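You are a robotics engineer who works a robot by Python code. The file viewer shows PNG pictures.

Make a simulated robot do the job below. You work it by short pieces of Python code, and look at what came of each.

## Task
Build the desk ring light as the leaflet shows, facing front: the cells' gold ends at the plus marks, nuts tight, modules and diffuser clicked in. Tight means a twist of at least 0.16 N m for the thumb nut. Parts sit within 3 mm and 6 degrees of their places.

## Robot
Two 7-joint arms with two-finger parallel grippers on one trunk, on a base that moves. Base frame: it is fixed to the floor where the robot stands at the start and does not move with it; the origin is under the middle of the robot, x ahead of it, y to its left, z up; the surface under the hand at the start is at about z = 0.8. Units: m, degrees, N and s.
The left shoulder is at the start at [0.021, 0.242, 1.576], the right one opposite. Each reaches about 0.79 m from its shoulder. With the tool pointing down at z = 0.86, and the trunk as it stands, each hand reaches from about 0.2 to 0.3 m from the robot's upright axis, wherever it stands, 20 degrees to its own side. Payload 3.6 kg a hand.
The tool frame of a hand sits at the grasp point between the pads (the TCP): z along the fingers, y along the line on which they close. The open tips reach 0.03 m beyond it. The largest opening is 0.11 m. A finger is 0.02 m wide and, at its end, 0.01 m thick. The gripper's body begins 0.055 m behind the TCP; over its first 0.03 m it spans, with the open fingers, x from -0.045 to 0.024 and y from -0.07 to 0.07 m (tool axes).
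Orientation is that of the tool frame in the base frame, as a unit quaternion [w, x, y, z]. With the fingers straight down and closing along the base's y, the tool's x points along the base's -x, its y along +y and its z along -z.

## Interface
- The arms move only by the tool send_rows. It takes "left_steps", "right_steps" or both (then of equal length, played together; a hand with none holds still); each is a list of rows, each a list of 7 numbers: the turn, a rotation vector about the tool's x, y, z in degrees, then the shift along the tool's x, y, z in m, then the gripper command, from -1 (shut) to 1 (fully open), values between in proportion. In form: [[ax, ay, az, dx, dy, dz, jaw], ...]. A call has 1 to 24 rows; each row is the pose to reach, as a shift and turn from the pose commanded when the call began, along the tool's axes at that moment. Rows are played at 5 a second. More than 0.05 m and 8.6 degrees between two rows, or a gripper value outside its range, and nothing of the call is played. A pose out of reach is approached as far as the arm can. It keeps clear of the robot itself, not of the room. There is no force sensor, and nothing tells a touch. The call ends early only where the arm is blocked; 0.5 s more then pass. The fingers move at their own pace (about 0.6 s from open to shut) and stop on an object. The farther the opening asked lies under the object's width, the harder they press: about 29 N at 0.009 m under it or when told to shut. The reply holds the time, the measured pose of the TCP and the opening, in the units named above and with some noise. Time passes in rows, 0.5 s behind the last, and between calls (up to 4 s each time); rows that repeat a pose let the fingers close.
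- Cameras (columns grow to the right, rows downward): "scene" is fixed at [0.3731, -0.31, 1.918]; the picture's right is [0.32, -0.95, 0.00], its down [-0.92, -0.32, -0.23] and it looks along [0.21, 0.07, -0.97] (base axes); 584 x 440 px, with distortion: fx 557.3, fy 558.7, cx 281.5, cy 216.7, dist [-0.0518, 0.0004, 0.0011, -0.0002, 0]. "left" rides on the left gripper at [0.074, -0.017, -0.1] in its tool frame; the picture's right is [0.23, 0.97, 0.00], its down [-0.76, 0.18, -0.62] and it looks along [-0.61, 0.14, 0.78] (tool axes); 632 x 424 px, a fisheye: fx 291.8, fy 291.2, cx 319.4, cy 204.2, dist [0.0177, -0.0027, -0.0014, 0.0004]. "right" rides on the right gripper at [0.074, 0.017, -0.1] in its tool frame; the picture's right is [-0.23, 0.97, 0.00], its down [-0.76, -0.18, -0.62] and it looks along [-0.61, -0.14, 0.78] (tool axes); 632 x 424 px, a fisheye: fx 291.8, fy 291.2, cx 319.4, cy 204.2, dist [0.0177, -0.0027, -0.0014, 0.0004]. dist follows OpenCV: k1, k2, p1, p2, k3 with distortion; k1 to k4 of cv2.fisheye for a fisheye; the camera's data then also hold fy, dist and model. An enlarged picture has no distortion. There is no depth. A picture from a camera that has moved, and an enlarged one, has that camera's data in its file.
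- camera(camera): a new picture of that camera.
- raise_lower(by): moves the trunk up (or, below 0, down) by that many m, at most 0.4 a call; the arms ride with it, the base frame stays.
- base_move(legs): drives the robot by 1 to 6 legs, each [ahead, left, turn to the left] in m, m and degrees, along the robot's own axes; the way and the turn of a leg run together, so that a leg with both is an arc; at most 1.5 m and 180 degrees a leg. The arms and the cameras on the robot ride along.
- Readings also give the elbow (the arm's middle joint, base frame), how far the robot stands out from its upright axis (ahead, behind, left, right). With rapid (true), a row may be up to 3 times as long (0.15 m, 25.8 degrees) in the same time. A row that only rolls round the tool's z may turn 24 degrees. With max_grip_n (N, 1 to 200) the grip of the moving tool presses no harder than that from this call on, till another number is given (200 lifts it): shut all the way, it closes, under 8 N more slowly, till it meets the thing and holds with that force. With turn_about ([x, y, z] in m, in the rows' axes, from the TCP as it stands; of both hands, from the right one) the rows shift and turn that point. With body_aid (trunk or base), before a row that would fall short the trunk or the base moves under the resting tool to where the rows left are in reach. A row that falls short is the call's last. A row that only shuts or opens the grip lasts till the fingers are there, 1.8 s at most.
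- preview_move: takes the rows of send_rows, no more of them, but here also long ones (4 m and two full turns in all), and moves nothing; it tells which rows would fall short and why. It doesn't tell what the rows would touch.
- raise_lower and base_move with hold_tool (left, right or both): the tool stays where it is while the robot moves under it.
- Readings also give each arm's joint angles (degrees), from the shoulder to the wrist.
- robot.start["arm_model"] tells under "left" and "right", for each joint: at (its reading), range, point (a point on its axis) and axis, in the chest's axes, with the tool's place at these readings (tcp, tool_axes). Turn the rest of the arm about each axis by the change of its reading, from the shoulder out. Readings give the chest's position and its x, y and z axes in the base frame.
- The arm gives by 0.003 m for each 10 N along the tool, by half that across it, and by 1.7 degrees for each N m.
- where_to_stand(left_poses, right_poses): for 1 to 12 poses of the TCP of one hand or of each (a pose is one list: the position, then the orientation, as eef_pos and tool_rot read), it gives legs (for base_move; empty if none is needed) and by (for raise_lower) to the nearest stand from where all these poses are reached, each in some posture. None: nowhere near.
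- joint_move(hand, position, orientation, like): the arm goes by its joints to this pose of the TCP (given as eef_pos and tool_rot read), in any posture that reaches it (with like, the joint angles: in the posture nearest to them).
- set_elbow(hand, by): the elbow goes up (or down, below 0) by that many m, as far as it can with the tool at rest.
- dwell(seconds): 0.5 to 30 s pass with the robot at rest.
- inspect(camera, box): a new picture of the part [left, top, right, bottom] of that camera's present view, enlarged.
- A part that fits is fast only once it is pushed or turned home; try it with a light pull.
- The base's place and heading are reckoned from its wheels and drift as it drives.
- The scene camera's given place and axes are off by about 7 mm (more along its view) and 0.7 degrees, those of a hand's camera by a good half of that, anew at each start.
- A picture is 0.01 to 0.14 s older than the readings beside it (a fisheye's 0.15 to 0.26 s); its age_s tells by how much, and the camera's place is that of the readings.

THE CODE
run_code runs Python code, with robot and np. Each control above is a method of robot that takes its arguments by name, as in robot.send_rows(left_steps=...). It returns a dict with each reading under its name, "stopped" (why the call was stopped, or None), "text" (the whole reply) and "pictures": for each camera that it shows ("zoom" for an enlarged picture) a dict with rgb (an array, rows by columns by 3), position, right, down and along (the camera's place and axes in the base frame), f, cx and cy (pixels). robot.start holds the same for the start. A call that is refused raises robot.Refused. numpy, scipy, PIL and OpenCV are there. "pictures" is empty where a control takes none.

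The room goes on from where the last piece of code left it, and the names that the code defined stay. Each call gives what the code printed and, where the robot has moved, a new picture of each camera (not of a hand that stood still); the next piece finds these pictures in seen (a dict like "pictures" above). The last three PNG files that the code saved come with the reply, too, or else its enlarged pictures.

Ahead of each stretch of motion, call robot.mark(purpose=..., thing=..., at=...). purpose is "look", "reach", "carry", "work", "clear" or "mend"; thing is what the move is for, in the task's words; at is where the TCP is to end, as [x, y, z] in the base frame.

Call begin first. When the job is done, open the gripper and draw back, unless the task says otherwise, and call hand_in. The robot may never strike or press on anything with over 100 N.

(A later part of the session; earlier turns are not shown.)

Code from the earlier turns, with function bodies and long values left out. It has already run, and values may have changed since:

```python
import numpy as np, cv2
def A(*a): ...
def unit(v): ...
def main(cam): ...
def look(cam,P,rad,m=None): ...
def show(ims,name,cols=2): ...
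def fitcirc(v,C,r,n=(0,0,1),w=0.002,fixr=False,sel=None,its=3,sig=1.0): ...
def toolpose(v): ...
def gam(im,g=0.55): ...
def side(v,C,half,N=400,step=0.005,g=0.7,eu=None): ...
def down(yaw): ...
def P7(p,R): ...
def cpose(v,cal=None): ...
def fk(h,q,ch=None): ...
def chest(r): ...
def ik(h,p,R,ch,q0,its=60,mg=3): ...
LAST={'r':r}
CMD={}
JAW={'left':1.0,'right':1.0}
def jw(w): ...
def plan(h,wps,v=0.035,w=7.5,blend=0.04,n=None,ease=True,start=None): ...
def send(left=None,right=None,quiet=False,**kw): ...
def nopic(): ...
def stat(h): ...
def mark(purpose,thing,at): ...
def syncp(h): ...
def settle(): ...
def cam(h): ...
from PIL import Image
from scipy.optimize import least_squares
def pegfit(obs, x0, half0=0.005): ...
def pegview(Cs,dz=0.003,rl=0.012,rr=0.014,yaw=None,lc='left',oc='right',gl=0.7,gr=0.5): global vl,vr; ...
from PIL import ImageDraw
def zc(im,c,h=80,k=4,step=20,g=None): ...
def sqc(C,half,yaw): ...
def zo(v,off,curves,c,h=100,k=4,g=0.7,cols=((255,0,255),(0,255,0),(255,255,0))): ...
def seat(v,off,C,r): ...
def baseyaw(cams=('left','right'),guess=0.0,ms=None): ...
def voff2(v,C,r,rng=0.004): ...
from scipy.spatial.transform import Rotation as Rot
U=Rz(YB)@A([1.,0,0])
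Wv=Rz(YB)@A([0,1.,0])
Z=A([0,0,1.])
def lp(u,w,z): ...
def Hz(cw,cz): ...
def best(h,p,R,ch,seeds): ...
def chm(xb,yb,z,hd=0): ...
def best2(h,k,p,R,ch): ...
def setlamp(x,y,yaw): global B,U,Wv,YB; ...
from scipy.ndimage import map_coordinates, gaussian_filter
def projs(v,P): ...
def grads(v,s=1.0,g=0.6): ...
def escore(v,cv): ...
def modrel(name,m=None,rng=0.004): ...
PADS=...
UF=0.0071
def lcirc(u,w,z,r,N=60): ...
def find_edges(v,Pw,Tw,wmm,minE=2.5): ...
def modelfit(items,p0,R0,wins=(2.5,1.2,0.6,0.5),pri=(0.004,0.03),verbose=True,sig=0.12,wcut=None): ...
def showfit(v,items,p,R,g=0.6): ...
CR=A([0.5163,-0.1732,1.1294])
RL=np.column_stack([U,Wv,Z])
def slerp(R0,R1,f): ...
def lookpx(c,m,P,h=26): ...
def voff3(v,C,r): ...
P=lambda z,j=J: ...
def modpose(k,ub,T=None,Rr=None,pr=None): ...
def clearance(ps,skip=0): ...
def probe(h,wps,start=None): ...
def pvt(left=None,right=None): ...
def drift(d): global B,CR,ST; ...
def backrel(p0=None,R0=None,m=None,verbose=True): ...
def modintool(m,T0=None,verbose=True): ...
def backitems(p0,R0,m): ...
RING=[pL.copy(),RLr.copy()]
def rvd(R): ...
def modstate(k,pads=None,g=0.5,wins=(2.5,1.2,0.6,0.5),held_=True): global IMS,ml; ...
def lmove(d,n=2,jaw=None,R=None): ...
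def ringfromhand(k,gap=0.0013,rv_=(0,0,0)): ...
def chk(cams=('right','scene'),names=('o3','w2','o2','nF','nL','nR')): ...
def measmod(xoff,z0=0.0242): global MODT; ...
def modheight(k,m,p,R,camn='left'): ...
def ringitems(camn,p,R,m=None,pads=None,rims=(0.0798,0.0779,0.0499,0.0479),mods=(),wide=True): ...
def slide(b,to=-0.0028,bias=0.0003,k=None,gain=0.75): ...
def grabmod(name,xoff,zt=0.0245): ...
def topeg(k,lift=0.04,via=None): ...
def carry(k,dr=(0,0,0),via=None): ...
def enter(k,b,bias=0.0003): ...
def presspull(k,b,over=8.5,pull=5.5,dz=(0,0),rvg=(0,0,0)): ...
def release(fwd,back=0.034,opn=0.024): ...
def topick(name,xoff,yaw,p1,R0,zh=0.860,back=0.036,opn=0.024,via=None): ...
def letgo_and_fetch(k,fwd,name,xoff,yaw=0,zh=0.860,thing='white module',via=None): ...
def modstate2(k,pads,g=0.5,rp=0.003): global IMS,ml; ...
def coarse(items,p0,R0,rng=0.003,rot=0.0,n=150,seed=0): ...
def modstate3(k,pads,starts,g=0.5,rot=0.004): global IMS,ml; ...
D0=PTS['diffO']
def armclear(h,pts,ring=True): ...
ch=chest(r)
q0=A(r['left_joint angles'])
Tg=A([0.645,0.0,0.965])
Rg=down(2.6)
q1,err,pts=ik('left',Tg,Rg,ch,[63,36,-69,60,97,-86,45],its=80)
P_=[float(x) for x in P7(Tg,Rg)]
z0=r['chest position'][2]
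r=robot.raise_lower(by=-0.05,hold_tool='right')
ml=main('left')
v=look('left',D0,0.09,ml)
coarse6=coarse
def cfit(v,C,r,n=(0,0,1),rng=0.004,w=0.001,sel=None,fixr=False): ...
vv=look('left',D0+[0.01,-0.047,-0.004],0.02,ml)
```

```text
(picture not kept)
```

```python
D1=A([0.6825,-0.0853,0.8235]); Rg=down(2.6)
ps=plan('left',[(D1+[-0.004,0.01,0.065],Rg,jw(0.06)),(D1+[0,0,0.038],Rg,None,0.6)],blend=0.02)
t_=pvt(ps+[(D1+[0,0,0.02],Rg,jw(0.06))]); print(t_[:200]); assert 'every row is in reach' in t_
mark('reach','diffuser',[D1[0],D1[1],0.8485]); send(ps); settle()
r=LAST['r']; print('arm clear',armclear('left',fk('left',r['left_joint angles'],chest(r))[2]))
def diffitems(p,R,m,camn='left'):
    v=look(camn,p,0.085,m); 
    return [('o',v,*lcirc(0,0,0,0.0799,144),5),('i',v,*lcirc(0,0,0,0.0479,144),5)],v
Rd=np.column_stack([[0,0,-1.],[0,1.,0],[1.,0,0]])
ml=main('left'); it,v=diffitems(D1,Rd,ml); p,R=modelfit(it,D1,Rd,wins=(3,2,1,0.5),pri=(0.003,0.004)); pt,Rt=toolpose(ml)
print((p-pt)*1e3,rvd(R@Rd.T)); show([showfit(v,it,p,R,1.0)],'z'); nopic()
```

```text
every row is in reach
left t 538.4 at [ 0.6837 -0.0845  0.8627] err [1.2 0.8 1.2] [-0.07 -0.09  0.12] open 0.0598 q [73.6, 5.4, -76.5, 43.9, 95.8, -97.2, 70.2] elb [0.4438, 0.067, 1.108]
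arm clear 0.10980758687572956
o:83%/-0.05 i:74%/0.06
[ -0.3452  -1.105  -39.9152] [-0.1536  0.1612 -0.0002]
at 539 s; pictures: scene, left, z.png, x.png
```

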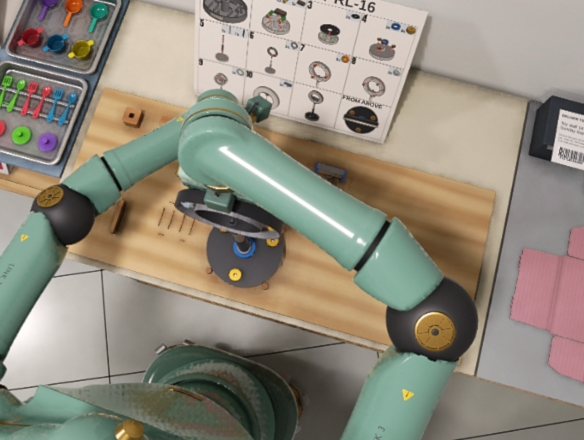

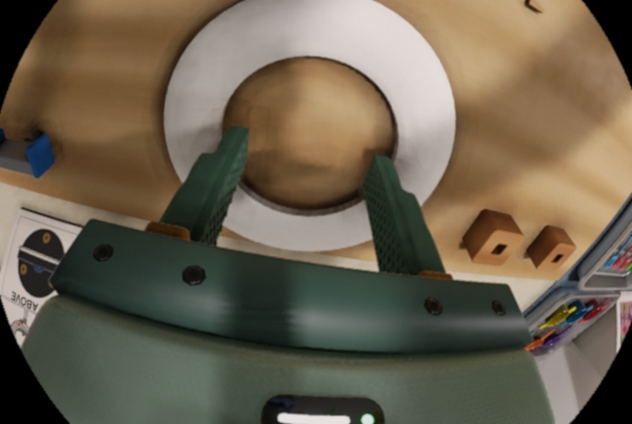

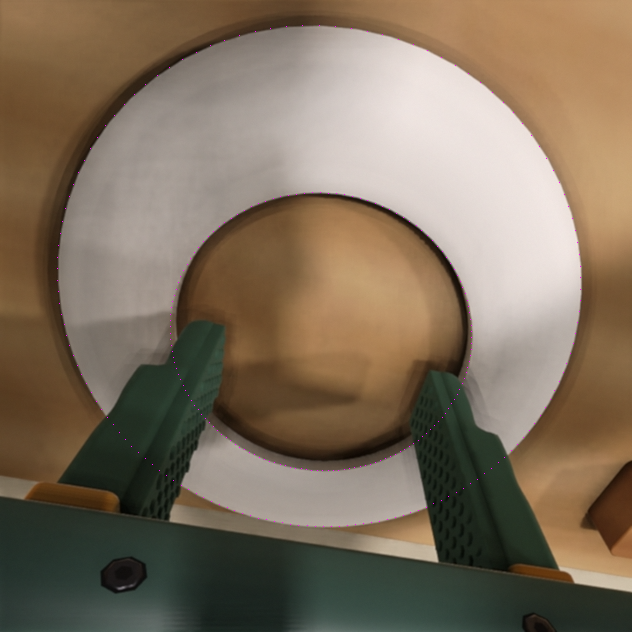

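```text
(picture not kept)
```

```python
def diffintool(T0,Rrel=None,m=None,wins=(3,2,1,0.5)):
    m=main('left') if m is None else m; pt,Rt=toolpose(m); F=np.column_stack([Rt[:,2],Rt[:,1],-Rt[:,0]]); R0=F if Rrel is None else Rt@Rrel
    it,v=diffitems(pt+Rt@T0,R0,m); p,R=modelfit(it,pt+Rt@T0,R0,wins=wins,pri=(0.003,0.02))
    T=Rt.T@(p-pt); print('diffuser in tool',np.round(T*1e3,2),'tilt',np.round(np.degrees(Rt.T@R[:,0])[:2],2))
    return T,Rt.T@R,showfit(v,it,p,R,1.0)
p0,R0=CMD['left']; d=A([-0.0003,-0.0009,-0.0143])
send([(p0+d*[1,1,f],R0,jw(w_)) for f,w_ in zip((0.4,0.8,1),(0.062,0.066,0.068))]); settle()
DT,DR,im=diffintool(A([0,0,0.025])); show([im],'z'); nopic()
```

```text
left t 540.2 at [ 0.6813 -0.086   0.8478] err [-0.9  0.2  0.6] [-0.03 -0.04 -0.02] open 0.0684 q [72.5, 4.0, -76.6, 40.8, 94.1, -94.7, 67.8] elb [0.44, 0.06, 1.1031]
o:70%/-0.03 i:73%/0.05
diffuser in tool [-0.34  0.51 24.65] tilt [0.25 0.03]
at 541 s; pictures: scene, left, z.png, x.png
```

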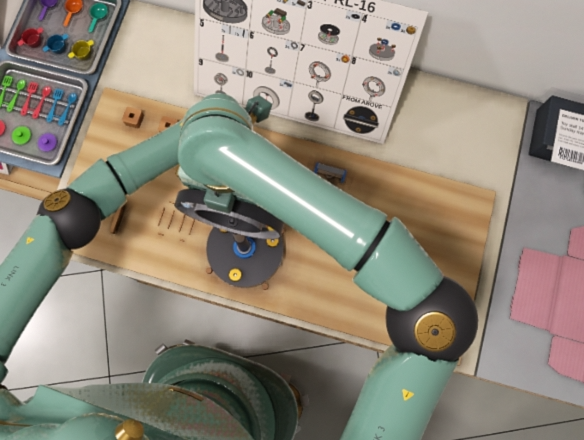

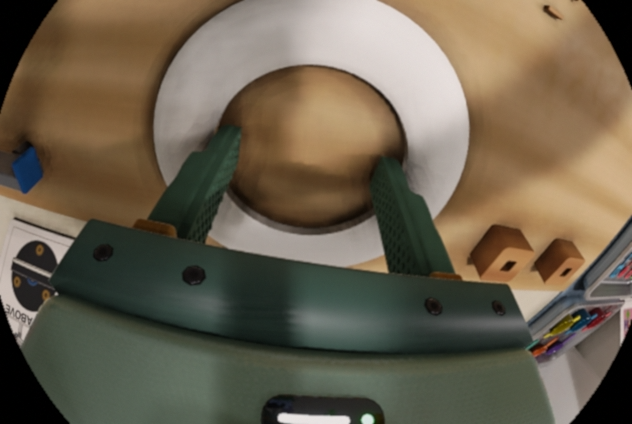

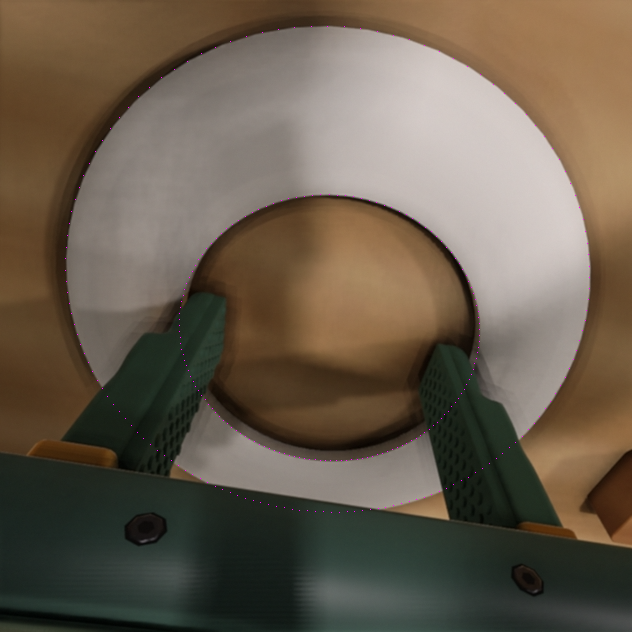

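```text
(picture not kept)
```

```python
p0,R0=CMD['left']; q=p0+[0,0.0003,0.0002]
send([(q,R0,jw(0.076)),(q,R0,jw(0.087)),(q,R0,jw(0.087))])
mark('carry','diffuser',list(q+[0,0,0.016]))
send([(q+[0,0,z],R0,jw(0.087)) for z in (0.004,0.010,0.016)]); settle()
DT,DR,im=diffintool(A([-0.0003,0,0.025]),wins=(4,3,2,1,0.5)); show([im],'z'); nopic()
```

```text
left t 546.5 at [ 0.6826 -0.0848  0.8474] err [ 0.4  1.1 -0. ] [-0.    0.02  0.15] open 0.0771 q [72.5, 3.9, -76.5, 40.5, 94.1, -94.7, 67.7] elb [0.44, 0.06, 1.1031]
left t 547.6 at [ 0.6821 -0.0857  0.8631] err [-0.1  0.2 -0.3] [-0.01  0.01  0.13] open 0.0771 q [73.4, 5.7, -76.1, 45.0, 95.6, -97.8, 71.1] elb [0.4426, 0.0709, 1.1084]
o:68%/-0.02 i:72%/0.03
diffuser in tool [-0.2  -0.21 24.62] tilt [0.21 0.03]
at 549 s; pictures: scene, left, z.png, x.png
```

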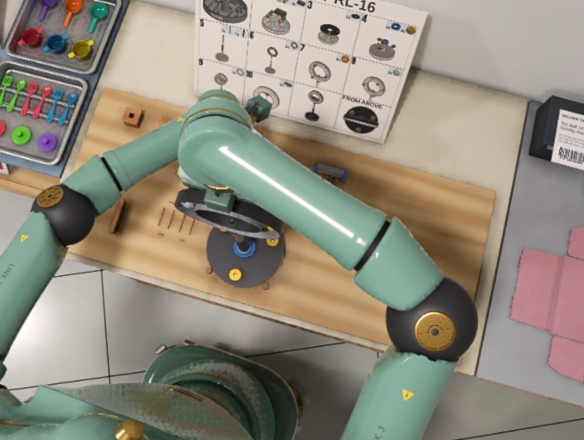

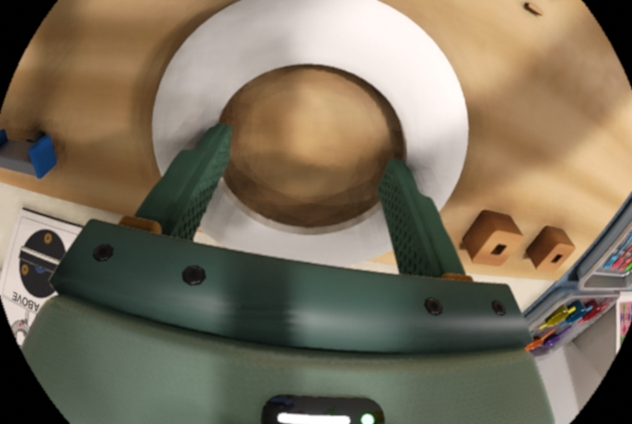

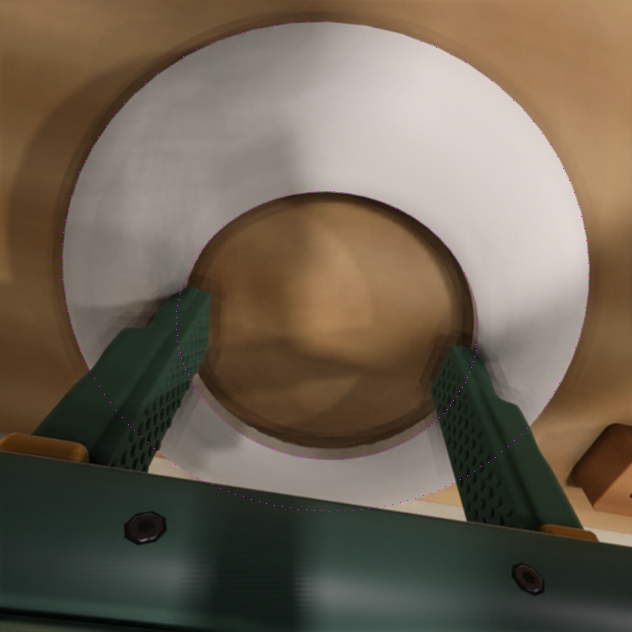

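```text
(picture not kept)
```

```python
p0,R0=CMD['left']
ps=plan('left',[(p0+[-0.004,0.01,0.025],None,None),(A([0.625,0.04,0.905]),None,None)],blend=0.02)
mark('carry','diffuser',list(lp(-0.05,0,0))); send(ps)
r0=LAST['r']; c0=A(r0['chest position'])
r=robot.raise_lower(by=0.05,hold_tool='right'); print(r['stopped'],r['chest position'],r['left_eef_pos'],r['right_eef_pos'])
r=robot.base_move(legs=[[-0.09,-0.02,0]],hold_tool='right'); LAST['r']=r; print(r['stopped'],r['chest position'],r['robot x, y, heading'])
settle(); syncp('left'); stat('left'); stat('right')
chk(('left','right'),('nF','nL','nR')); DT,DR,im=diffintool(DT,DR); nopic()
```

```text
left t 550.4 at [0.6258 0.0404 0.9037] err [ 0.8  0.4 -1.3] [-0.11 -0.16 -0.02] open 0.0771 q [72.6, 35.6, -76.3, 82.5, 103.9, -104.7, 81.0] elb [0.4036, 0.2265, 1.1197]
None [0.1195, -0.1722, 1.2735] [0.6257, 0.0403, 0.955] [0.5457, -0.1723, 1.1631]
None [0.0336, -0.19, 1.2739] [0.0041, -0.192, -0.4]
left t 556.5 at [0.5386 0.0247 0.9561] err [ 0.1  0.1 -0. ] [-0.   -0.03  0.18] open 0.0771 q [72.3, 33.9, -77.4, 78.5, 104.7, -104.0, 78.8] elb [0.3125, 0.2002, 1.1761]
right t 556.5 at [ 0.5478 -0.1701  1.1631] err [ 1.  -2.8 -0.7] [ 0.23  0.4  -0.26] open 0.1095 q [104.8, -3.8, -91.9, 49.7, 138.6, -116.2, -90.6] elb [0.3564, -0.3826, 1.3261]
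left | nL [3.8 2.5] | nR [1.7 2.4]
right | nL [2.9 0.6] | nR [0.6 0.9]
o:71%/-0.03 i:74%/0.04
diffuser in tool [-0.25 -0.15 24.52] tilt [ 0.1  -0.11]
at 560 s; pictures: scene, right, left, x.png
```

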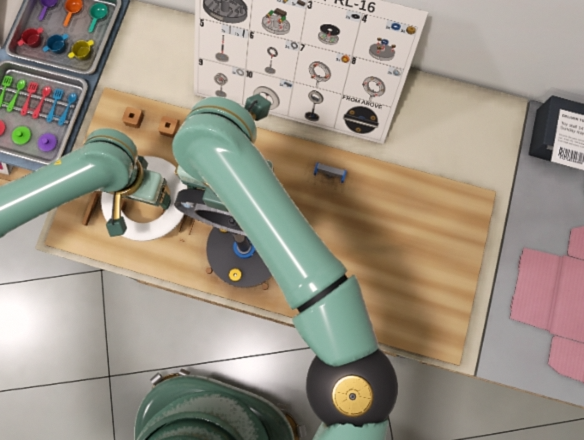

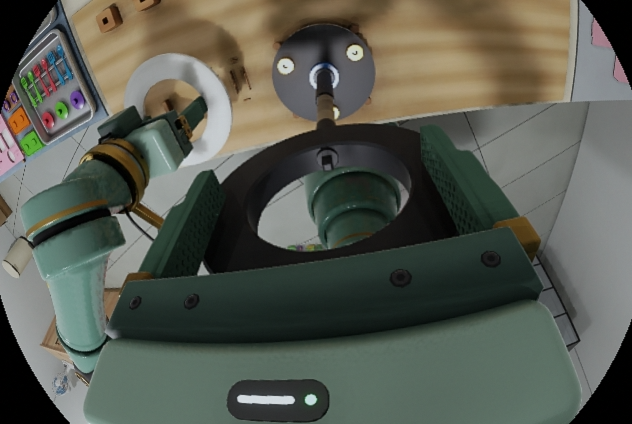

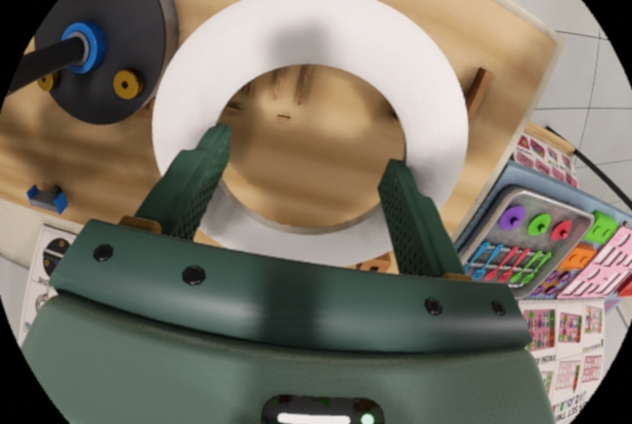

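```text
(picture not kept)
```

```python
def discclear(ps):
    a=np.linspace(0,2*np.pi,48); out=[]
    for p_,R_,j in ps:
        Q=np.vstack([np.stack([r_*np.cos(a),r_*np.sin(a),np.full(48,z_)],1) for r_ in (0.08,0.05) for z_ in (0.0246,0.034)]); L=((p_+Q@R_.T)-CR)@RL
        rr_=np.hypot(L[:,1],L[:,2]); d=np.hypot(np.maximum(np.abs(L[:,0]-0.001)-0.01,0),np.maximum(rr_-0.08,0))
        d2=np.hypot(np.maximum(np.hypot(L[:,0],L[:,1])-0.0105,0),np.maximum(L[:,2]+0.08,0))
        d3=np.linalg.norm(np.maximum(np.abs(L-[0.02,0,0.12])-[0.037,0.08,0.034],0),axis=1)
        out.append(round(min(d.min(),d2.min(),d3.min())*1e3))
    return out
p0,R0=CMD['left']; Rh=Hz(0,-1); ph=lp(-0.040+0.001,0.0005,-0.0005)-Rh@DT
ps=plan('left',[(A([0.475,0.005,1.04]),slerp(R0,Rh,0.55),None),(lp(-0.075,0.10,-0.03),slerp(R0,Rh,0.92),None),(ph-U*0.006+Wv*0.025,Rh,None),(ph,Rh,None,0.5)],blend=0.02,w=7,v=0.032)
print(len(ps),discclear(ps)); t_=pvt((ps+[(ph+U*0.04,Rh,JAW['left'])])[:24]); print(t_[:400])
if 'every row is in reach' in t_ and min(discclear(ps))>=18:
    mark('carry','diffuser',ph); send(ps); settle()
    ml=main('left'); mr=main('right'); v=look('left',lp(-0.02,0,0),0.095,ml); vb=look('right',lp(-0.01,0,-0.02),0.085,mr)
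    show([gam(v['rgb'],0.6),gam(vb['rgb'],0.7)],'z'); nopic()
```

```text
18 [107, 105, 102, 99, 95, 81, 67, 52, 32, 10, 0, 8, 20, 24, 23, 18, 15, 14]
every row is in reach
at 562 s; pictures: scene
```

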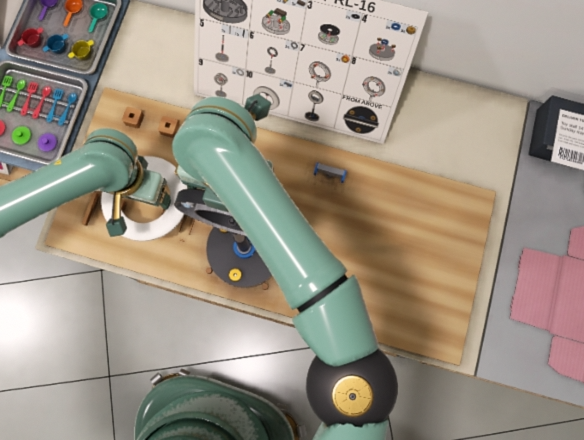

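```python
ps=plan('left',[(A([0.465,0.02,1.02]),slerp(R0,Rh,0.6),None),(lp(-0.078,0.145,-0.065),slerp(R0,Rh,0.9),None),(lp(-0.076,0.07,-0.02),Rh,None),(ph-U*0.006+Wv*0.012,Rh,None),(ph,Rh,None,0.5)],blend=0.02,w=7,v=0.032)
cl=discclear(ps); print(len(ps),cl); t_=pvt((ps+[(ph+U*0.04,Rh,JAW['left'])])[:24]); print(t_[:400])
if 'every row is in reach' in t_ and min(cl)>=14 and min(cl[:-3])>=18:
    mark('carry','diffuser',ph); send(ps); settle()
    ml=main('left'); mr=main('right'); v=look('left',lp(-0.02,0,0),0.095,ml); vb=look('right',lp(-0.01,0,-0.02),0.085,mr)
    show([gam(v['rgb'],0.6),gam(vb['rgb'],0.7)],'z'); nopic()
```

```text
19 [108, 107, 106, 106, 106, 101, 91, 81, 68, 50, 33, 25, 27, 28, 31, 30, 23, 16, 14]
every row is in reach
left t 568.2 at [ 0.4524 -0.1781  1.1281] err [-2.  -2.6 -0.6] [-0.12  0.1   0.07] open 0.0771 q [52.3, 13.8, -83.0, 120.7, 3.2, -126.6, 118.7] elb [0.2863, 0.0962, 1.0653]
at 570 s; pictures: scene, left, z.png, x.png
```

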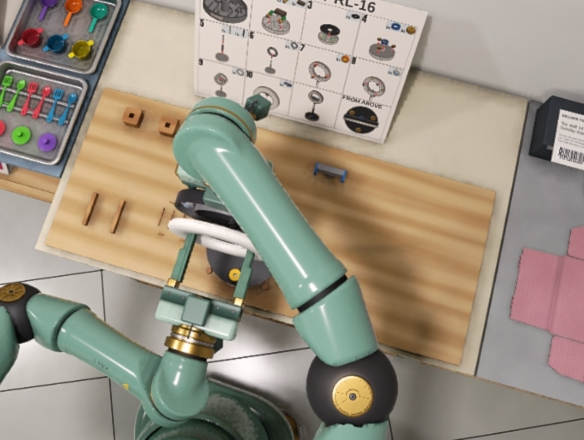

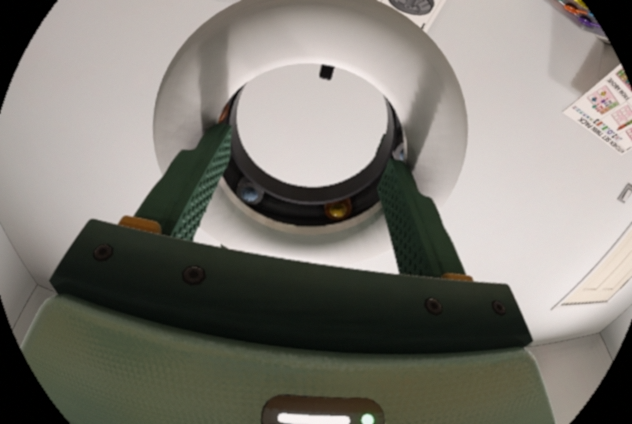

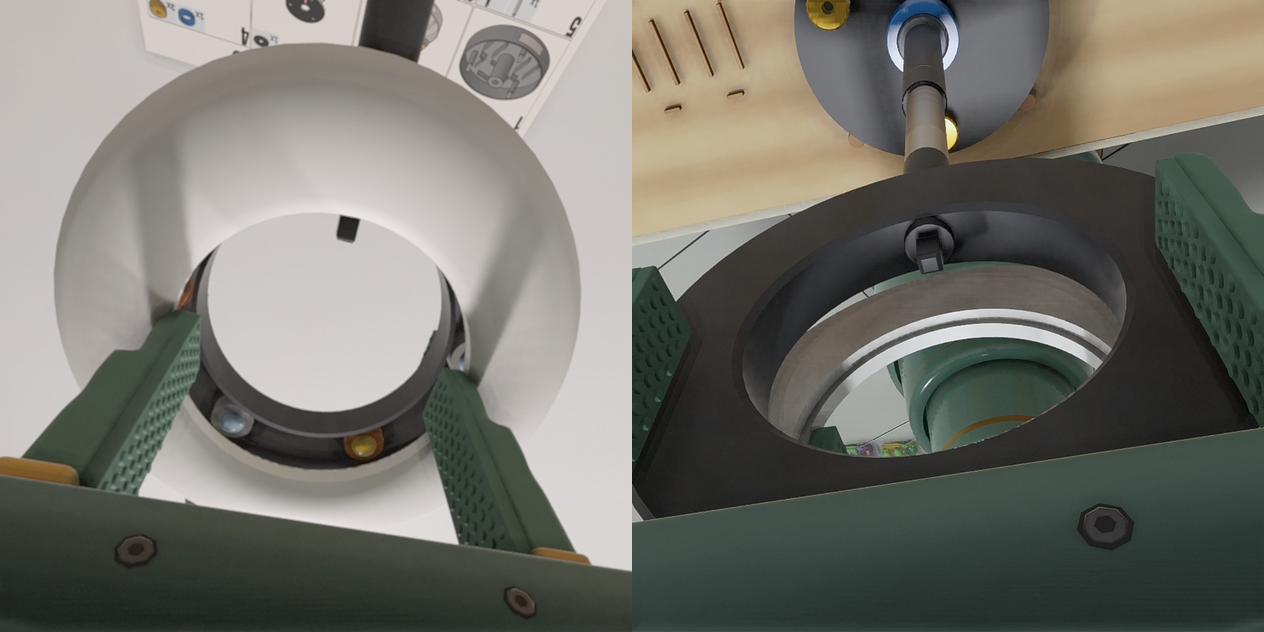

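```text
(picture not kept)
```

```python
def diffstate(starts,mods=('oTL','wTR'),rot=0.004):
    global ml,IMS,DT,DR
    ml=main('left'); pt,Rt=toolpose(ml); cp=cpose(ml)[0]
    DT,DR,imd=diffintool(DT,DR,ml,wins=(1.5,1,0.5)); pd=pt+Rt@DT; nd=Rt@DR[:,0]
    p0,R0=starts[0]; v=look('left',p0+R0@A([-0.01,0,0.015]),0.058,ml); it=[]
    def vis(Pl,Tl):
        Q=p0+Pl@R0.T; s=np.ones(len(Q),bool)
        for dz in (0,0.0095):
            t=((pd+nd*dz-cp)@nd)/((Q-cp)@nd); X=cp+(Q-cp)*t[:,None]-pd-nd*dz; s&=np.linalg.norm(X,axis=1)<(0.047 if dz==0 else 0.0495)
        t=((pd+nd*0.006-cp)@nd)/((Q-cp)@nd); X=cp+(Q-cp)*t[:,None]-pd-nd*0.006; s&=np.linalg.norm(X,axis=1)<0.0472
        return Pl[s],Tl[s]
    for nm,c in [('f48',lcirc(-0.0098,0,0,0.0479,200)),('f50',lcirc(-0.0098,0,0,0.0499,200)),('b48',lcirc(UF+0.0005,0,0,0.0479,200))]:
        Pl,Tl=vis(*c); s=Pl[:,2]>0.005
        if s.sum()>6: it.append((nm,v,Pl[s],Tl[s],3))
    for k in mods:
        Pl,Tl=vis(*lcirc(UF-0.0089,*PADS[k],0.00946))
        if len(Pl)>15: it.append((k,look('left',p0+R0@A([UF-0.009,*PADS[k]]),0.016,ml),Pl,Tl,3))
    c=[coarse6(it,a,b_,0.003,rot,n=200) for a,b_ in starts]; p,R,_=max(c,key=lambda x:x[2])
    p,R=modelfit(it,p,R,wins=(0.8,0.6,0.5,0.4),pri=(0.003,0.003)); RING[0],RING[1]=p,R
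    print('ring',np.round((p-CR)@RL*1e3,1),np.round(rvd(RL.T@R),2))
    e=R.T@(pd-p)-A([-0.0158,0,0]); print('diffuser - seat',np.round(e*1e3,2),'tilt (w,z)',np.round(np.degrees(R.T@nd)[1:],2))
    IMS=[showfit(v,it,p,R,0.5),imd]; return e
e=diffstate([(CR+U*0.001-Z*0.001,RL)]); t_,Rr_,imb=backrel(*RING)
vz=look('right',lp(-0.03,0,-0.052),0.022,mr)
show([IMS[0],gam(vz['rgb'],0.8)],'z'); nopic()
```

```text
o:57%/0.03 i:70%/-0.02
diffuser in tool [-0.07 -0.11 25.09] tilt [-0.03 -0.03]
f48:83%/0.01 f50:87%/-0.06 b48:95%/0.08 oTL:71%/-0.04 wTR:75%/-0.03
ring [ 0.7 -0.8 -0.8] [-0.05  0.11 -0.04]
diffuser - seat [-25.61  -0.97  -0.68] tilt (w,z) [0.02 0.  ]
o:40%/0.04 i:54%/-0.09 f:4%/0.21
ring by right [ 0.1  0.5 -1.2] [-0.05 -0.5  -0.04] tool in ring [30.1  1.1 34.7] gaps Ltip Ltop Rtip Rtop [ 9.5 10.3  9.8 10.5]
at 575 s; pictures: z.png, x.png
```

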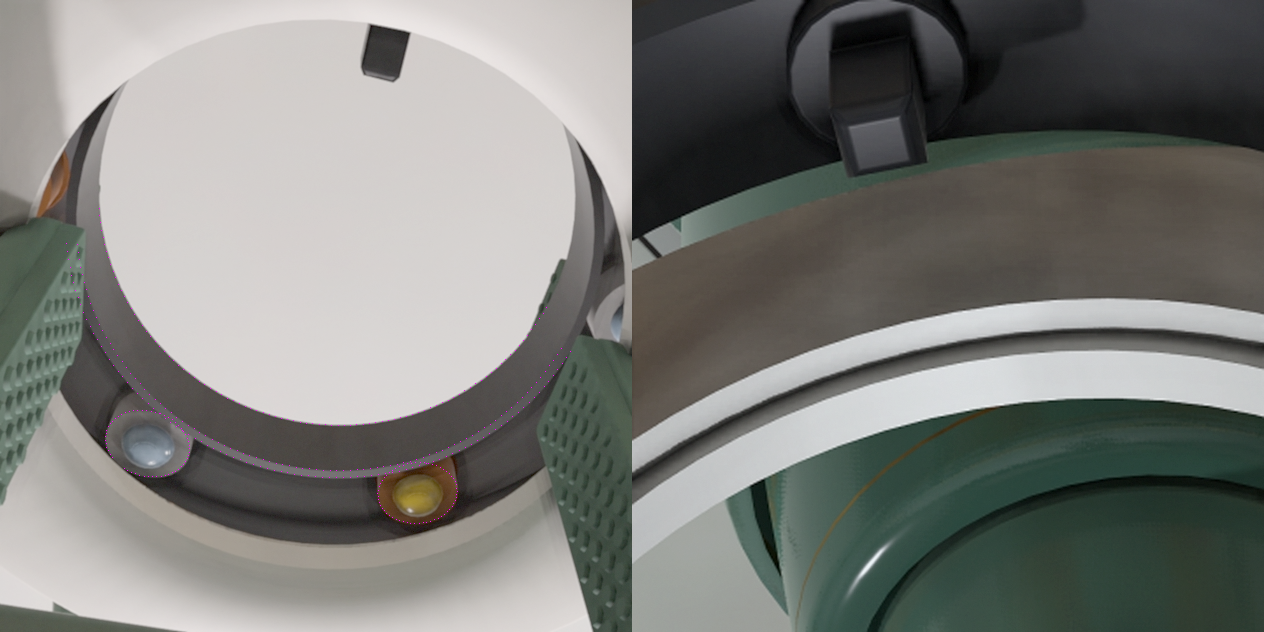

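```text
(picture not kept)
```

```python
pl0,Rl=CMD['left']; pr0,Rr=CMD['right']
dl=RL@A([-0.0068-e[0],-e[1]*0.7,-e[2]*0.8]); dr=RL@A([-0.0068,-0.001,-0.0035]); fs=(0.25,0.55,0.85,1)
mark('carry','diffuser',list(pl0+dl))
send([(pl0+dl*f,Rl,JAW['left']) for f in fs],[(pr0+dr*f,Rr,JAW['right']) for f in fs]); settle()
e=diffstate([(CR+U*0.0005-Z*0.001,RL)],mods=()); t_,Rr_,imb=backrel(*RING)
vz=look('right',lp(-0.012,0,-0.048),0.03); show([IMS[0],gam(vz['rgb'],0.8)],'z'); nopic()
```

```text
left t 576.0 at [ 0.474  -0.176   1.1284] err [ 0.8 -2.1 -0.8] [-0.09  0.07  0.02] open 0.0771 q [55.2, 14.6, -83.1, 118.0, 4.7, -123.6, 119.6] elb [0.2979, 0.1014, 1.0771]
right t 576.0 at [ 0.5417 -0.1721  1.1597] err [ 1.6 -3.5 -0.6] [ 0.23  0.38 -0.18] open 0.1095 q [104.8, -2.3, -92.1, 53.4, 138.3, -115.3, -89.0] elb [0.357, -0.3927, 1.3262]
o:61%/0.02 i:67%/-0.01
diffuser in tool [-0.05 -0.11 24.98] tilt [-0.09 -0.07]
f48:82%/-0.02 f50:35%/0.10 b48:92%/0.01
ring [3.8 0.5 2.1] [-0.02  2.03 -0.11]
diffuser - seat [-6.88 -1.49 -3.9 ] tilt (w,z) [0.07 2.06]
o:36%/0.07 i:52%/-0.17 f:11%/-0.06
ring by right [ 0.1  0.1 -1.3] [-0.13 -0.62  0.01] tool in ring [24.  -0.1 31.3] gaps Ltip Ltop Rtip Rtop [3.3 4.1 3.6 4.5]
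at 580 s; pictures: scene, right, left, z.png, x.png
```

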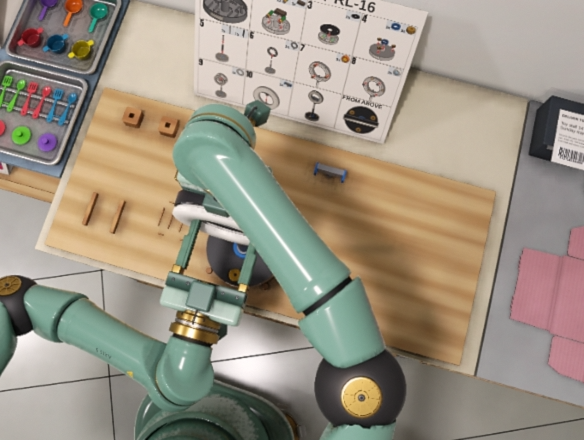

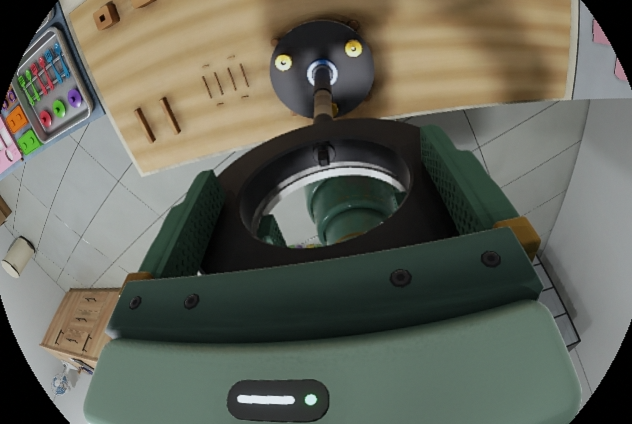

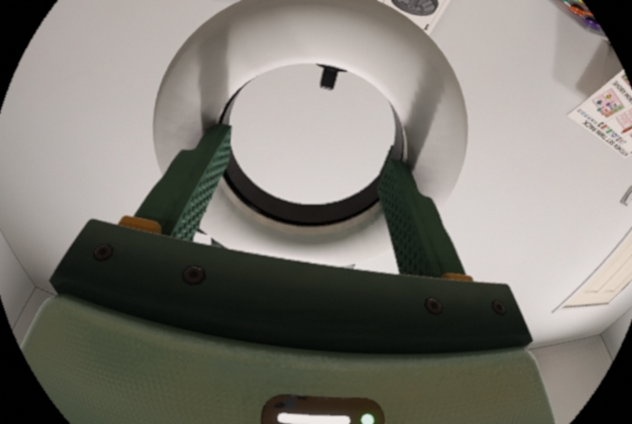

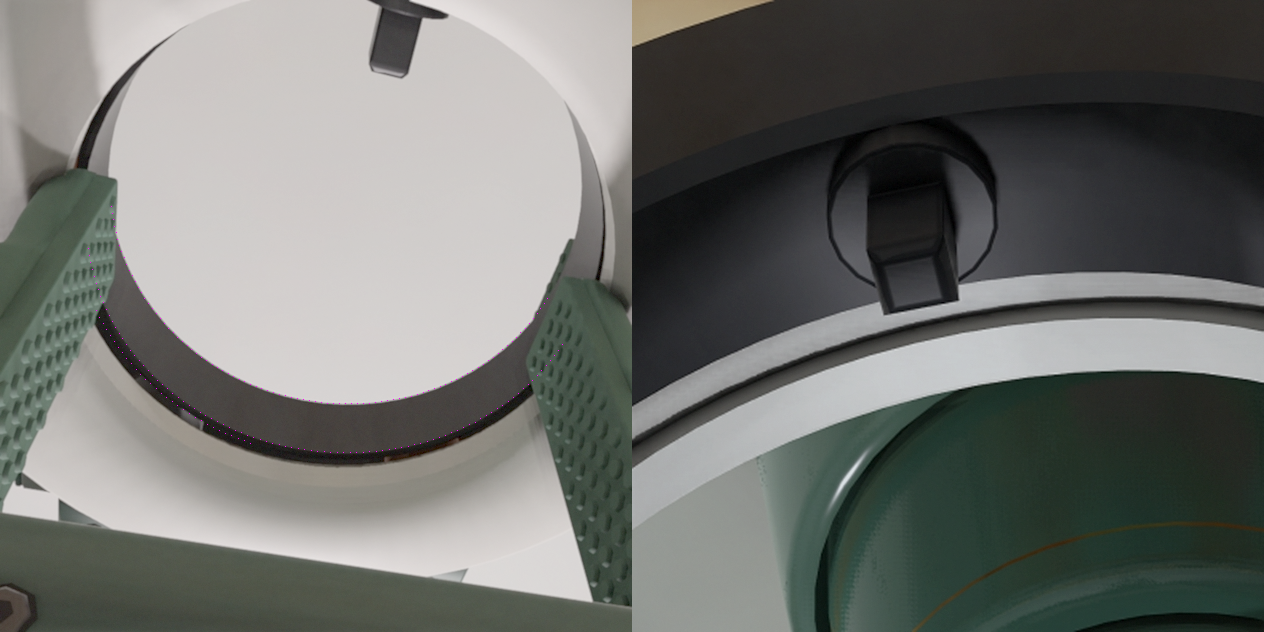

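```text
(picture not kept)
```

```python
def diffstate(p0,R0,rp=0.0004,rng=0.003,rot=0.0,refit=True):
    global ml,IMS,DT,DR
    ml=main('left'); pt,Rt=toolpose(ml); cp=cpose(ml)[0]
    T_,R_,imd=diffintool(DT,DR,ml,wins=(1.5,1,0.5))
    if refit: DT,DR=T_,R_
    pd=pt+Rt@DT; nd=Rt@DR[:,0]
    v=look('left',p0+R0@A([-0.008,0,0.003]),0.055,ml); it=[]
    def vis(Pl,Tl):
        Q=p0+Pl@R0.T; s=np.ones(len(Q),bool)
        for dz in (0,0.006):
            t=((pd+nd*dz-cp)@nd)/((Q-cp)@nd); X=cp+(Q-cp)*t[:,None]-pd-nd*dz; s&=np.linalg.norm(X,axis=1)<0.0474
        t=((pd+nd*0.003-cp)@nd)/((Q-cp)@nd); X=(cp+(Q-cp)*t[:,None]-pt)@Rt; s&=~((np.abs(X[:,1])>0.030)&(X[:,0]<0.013)&(X[:,0]>-0.05))
        return Pl[s],Tl[s]
    for nm,c in [('f48',lcirc(-0.0098,0,0,0.0479,300)),('b48',lcirc(UF+0.0005,0,0,0.0479,300))]:
        Pl,Tl=vis(*c)
        if len(Pl)>6: it.append((nm,v,Pl,Tl,3))
    p,R,_=coarse6(it,p0,R0,rng,rot,n=250)
    p,R=modelfit(it,p,R,wins=(0.8,0.6,0.5,0.4),pri=(0.003,rp)); RING[0],RING[1]=p,R
    print('ring',np.round((p-CR)@RL*1e3,1),np.round(rvd(RL.T@R),2))
    e=R.T@(pd-p)-A([-0.0158,0,0]); print('diffuser - seat',np.round(e*1e3,2),'tilt (w,z)',np.round(np.degrees(R.T@nd)[1:],2))
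    IMS=[showfit(v,it,p,R,0.5),imd]; return e
e=diffstate(CR+U*0.001-Z*0.001,RL); I=Image.fromarray(IMS[0]).resize((1264,1264),Image.BICUBIC); show([np.array(I)],'z'); nopic()
```

```text
o:60%/0.01 i:66%/-0.02
diffuser in tool [-0.05 -0.11 24.97] tilt [-0.11 -0.08]
f48:100%/-0.04 b48:97%/0.06
ring [2.3 0.1 0. ] [0.04 0.89 0.33]
diffuser - seat [-5.52 -0.86 -1.34] tilt (w,z) [-0.39  0.94]
at 582 s; pictures: z.png, x.png
```

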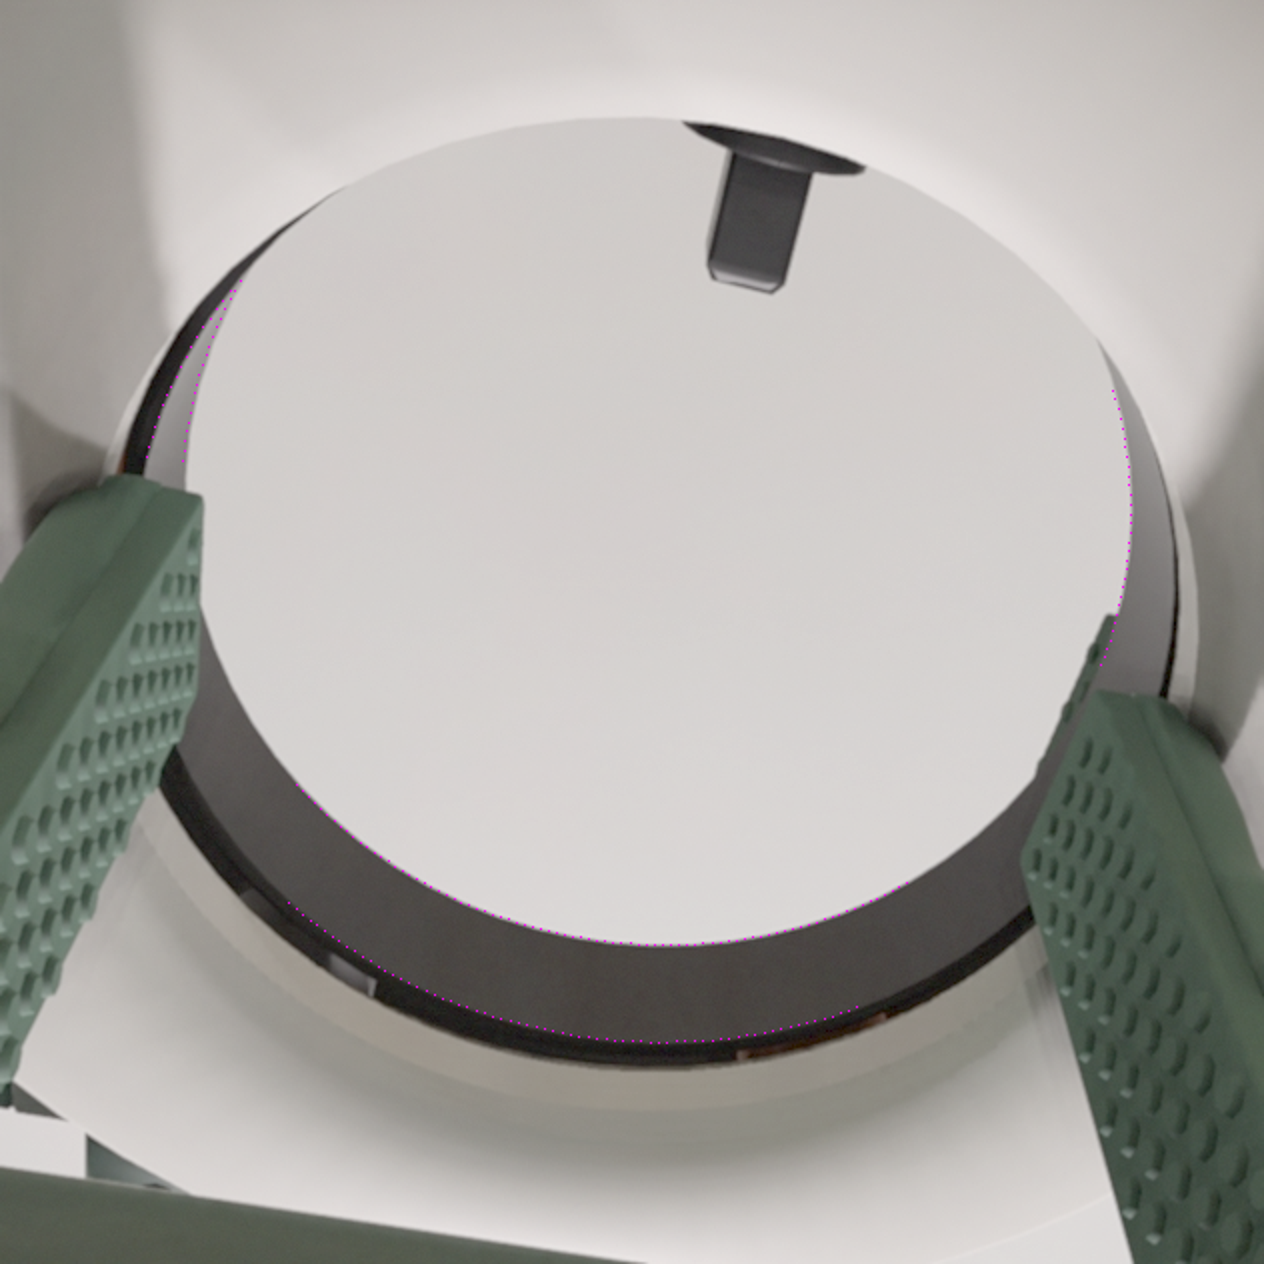

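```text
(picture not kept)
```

```python
def jointfit(items,x0,pri,wins=(1.0,0.7,0.5,0.4),sig=0.1):
    """items: (name, view, world points at x=0, tangents, matrix 3xn). Translations only; priors kept outside the robust loss."""
    x=A(x0).copy()
    for wmm in wins:
        D=[]
        for nm,v,Pw,Tw,M in items:
            ok,uv,n,pxmm=find_edges(v,Pw+M@x,Tw,wmm)
            if ok.sum()>3: D.append((nm,v,Pw[ok],uv[ok],n[ok],pxmm[ok],M,len(ok)))
        res=lambda x:[((projs(v,Pw+M@x)-uv)*n).sum(1)/pxmm for nm,v,Pw,uv,n,pxmm,M,_ in D]
        def f(x):
            r=np.concatenate(res(x))/sig; return np.r_[np.sign(r)*np.sqrt(np.log1p(r*r)),(x-x0)/pri]
        s=least_squares(f,x,x_scale=1e-3,max_nfev=30); x=s.x
    print(' '.join('%s:%d%%/%.2f'%(d[0],100*(np.abs(r_)<0.25).sum()/d[7],np.median(r_)) for d,r_ in zip(D,res(x))))
    return x
def diffjoint(Rr,e0,pL0,pR0=None):
    global IMS
    ml=main('left'); mr=main('right'); pt,Rt=toolpose(ml); cp=cpose(ml)[0]; cr=cpose(mr)[0]
    Rdf=Rt@DR; nd=Rdf[:,0]; pd=pt+Rt@DT; pL=pd-Rr@(A([-0.0158,0,0])+e0) if pL0 is None else pL0
    I3=np.eye(3); O=np.zeros((3,3)); ML=np.hstack([I3,O,O]); MLd=np.hstack([I3,O,Rr]); MR=np.hstack([O,I3,O]); MRd=np.hstack([O,I3,Rr])
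    v=look('left',pL+Rr@A([-0.008,0,0.003]),0.055,ml); vw=look('left',pd,0.085,ml); it=[]
    def vis(Pl,Tl):
        Q=pL+Pl@Rr.T; s=np.ones(len(Q),bool)
        for dz in (0,0.006):
            t=((pd+nd*dz-cp)@nd)/((Q-cp)@nd); X=cp+(Q-cp)*t[:,None]-pd-nd*dz; s&=np.linalg.norm(X,axis=1)<0.0474
        t=((pd+nd*0.003-cp)@nd)/((Q-cp)@nd); X=(cp+(Q-cp)*t[:,None]-pt)@Rt; s&=~((np.abs(X[:,1])>0.030)&(X[:,0]<0.013)&(X[:,0]>-0.03))
        return Q[s],Tl[s]@Rr.T
    for nm,c in [('Lf',lcirc(-0.0098,0,0,0.0479,300)),('Lb',lcirc(UF+0.0004,0,0,0.0479,300))]:
        Q,T=vis(*c)
        if len(Q)>6: it.append((nm,v,Q,T,ML))
    base=pL+Rr@A([-0.0158,0,0])
    def dcirc(du,r_,f,b_,N=200):
        Pl,Tl=lcirc(du,0,0,r_,N); Q=Pl@Rdf.T; s=f(Q@Rr); return b_+Q[s],Tl[s]@Rdf.T
    nf=lambda L:(np.abs(L[:,2]-0.010)>0.024)
    it+=[('Ldi',v,*dcirc(0,0.0479,nf,base),MLd),('Ldo',vw,*dcirc(0,0.0799,lambda L:L[:,2]<0.0,base),MLd),('Ldb',v,*dcirc(0.006,0.0479,lambda L:L[:,2]>0.036,base),MLd)]
    pR=pL if pR0 is None else pR0; baseR=pR+Rr@A([-0.0158,0,0]); vr=look('right',pR+Rr@A([-0.008,0,-0.035]),0.05,mr)
    lo=lambda L:(L[:,2]<-0.022)&(np.abs(L[:,1])>0.007)
    Pl,Tl=lcirc(-0.0098,0,0,0.0479,300); s=lo(Pl)
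    it+=[('Rf',vr,pR+Pl[s]@Rr.T,Tl[s]@Rr.T,MR),('Rd0',vr,*dcirc(0,0.0479,lo,baseR,300),MRd),('Rd6',vr,*dcirc(0.006,0.0479,lo,baseR,300),MRd)]
    # coarse start for the right camera: the diffuser's front edge against the green body is the strongest
    it6=[('a',vr,(i[2]+i[4][:,6:]@e0-pR)@Rr,i[3]@Rr,3) for i in it[-3:]]
    p_,_,_=coarse6(it6,pR,Rr,0.003,0.0,n=250)
    x0=np.r_[0,0,0,p_-pR,e0]; x=jointfit(it,x0,A([0.002]*3+[0.001]*3+[0.002]*3))
    print('diffuser - seat',np.round(x[6:]*1e3,2),'ring by left',np.round((pL+x[:3]-CR)@RL*1e3,1),'by right',np.round((pR+x[3:6]-CR)@RL*1e3,1))
    IMS=[]
    for vv,g in ((v,0.5),(vr,0.7)):
        I=Image.fromarray(gam(vv['rgb'],g)); d=ImageDraw.Draw(I)
        for nm,v_,Pw,Tw,M in it:
            if v_ is vv:
                for u in projs(vv,Pw+M@x): d.point((u[0],u[1]),fill=(255,0,255) if 'd' in nm else (0,255,0))
        IMS.append(np.array(I.resize((900,900),Image.BICUBIC)))
    return x[6:]
Rfree=RL@Rot.from_rotvec(np.radians([-0.05,0.05,-0.04])).as_matrix()
e=diffjoint(Rfree,A([-0.0053,-0.0008,-0.0005]),None); show(IMS,'z'); nopic()
```

```text
Lf:99%/-0.16 Lb:97%/0.06 Ldi:88%/0.01 Ldo:99%/-0.02 Ldb:100%/0.12 Rf:97%/0.02 Rd0:87%/-0.06 Rd6:100%/0.03
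diffuser - seat [-5.93 -1.11 -0.7 ] ring by left [ 2.6  0.2 -0.4] by right [ 2.3 -0.4  0.1]
at 585 s; pictures: z.png, x.png
```

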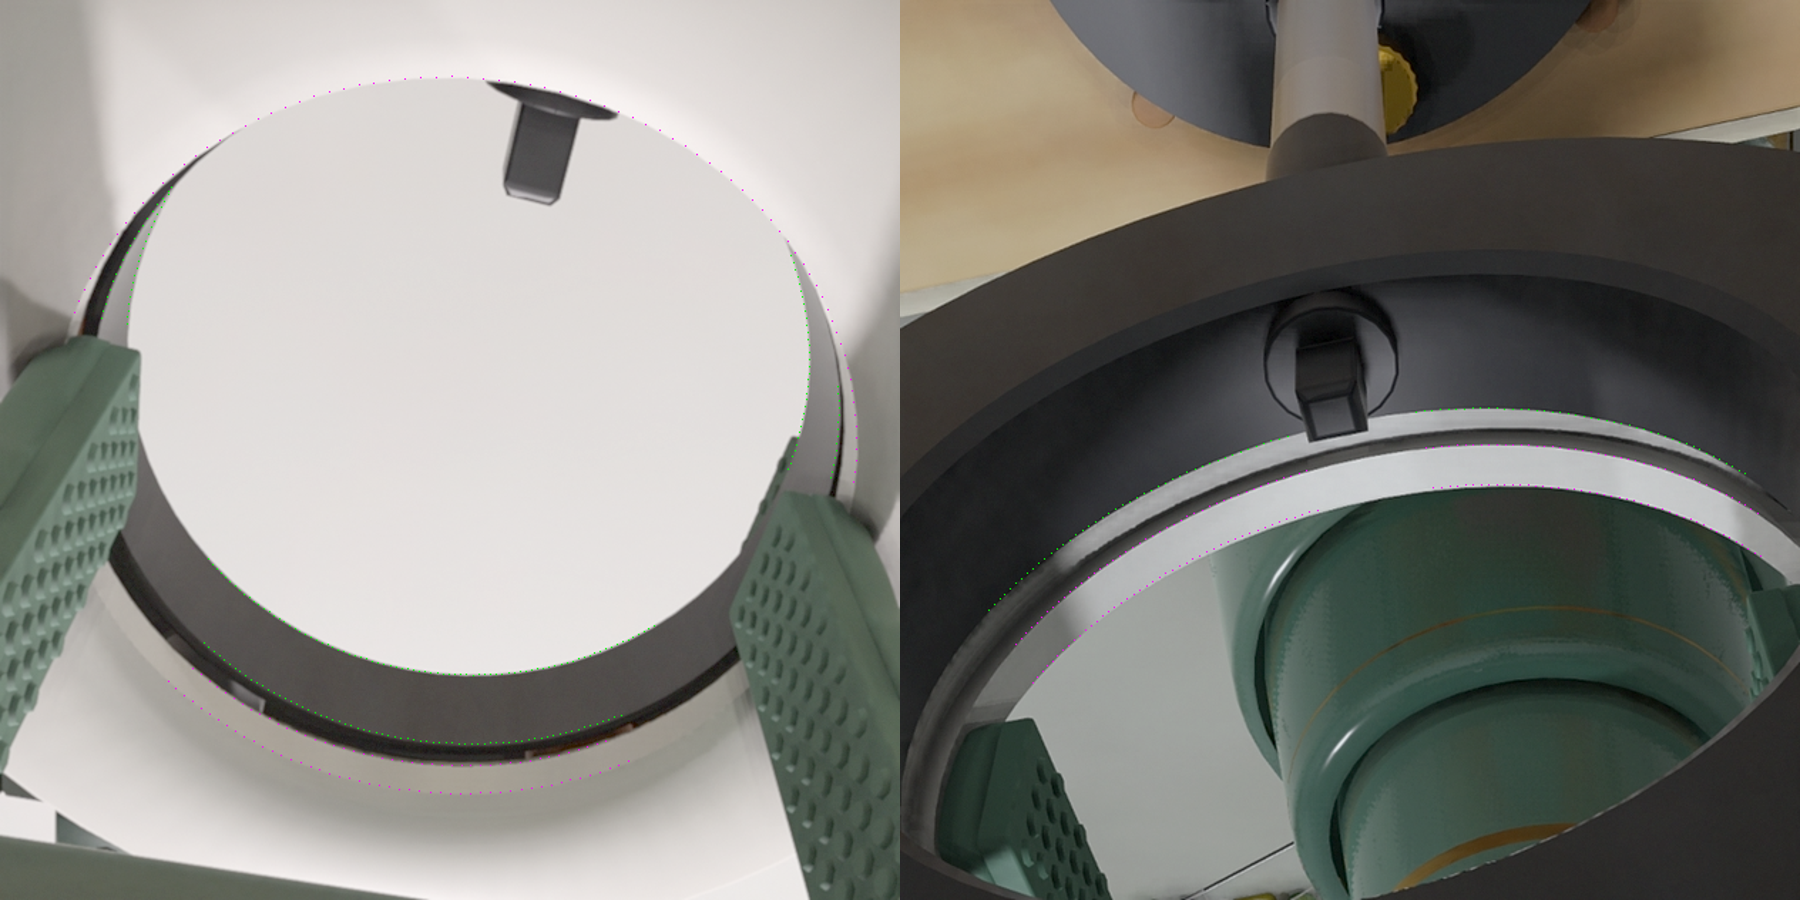

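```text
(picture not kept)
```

```python
lmove((0.2,0.85,0.6)); e=diffjoint(Rfree,e+A([0.0003,0.0009,0.0006]),None); show(IMS,'z'); nopic()
```

```text
left t 587.7 at [ 0.473  -0.1743  1.1282] err [-0.3 -1.2 -1.6] [-0.08  0.1   0.05] open 0.0771 q [55.2, 14.8, -83.0, 118.3, 4.8, -123.6, 119.5] elb [0.2931, 0.1032, 1.0791]
Lf:95%/-0.11 Lb:85%/0.09 Ldi:80%/-0.02 Ldo:100%/-0.02 Ldb:100%/0.08 Rf:98%/-0.00 Rd0:98%/-0.06 Rd6:100%/0.04
diffuser - seat [-5.52 -0.06  1.01] ring by left [ 1.   0.7 -1.8] by right [ 2.4 -0.7  0.9]
at 589 s; pictures: scene, z.png, x.png
```

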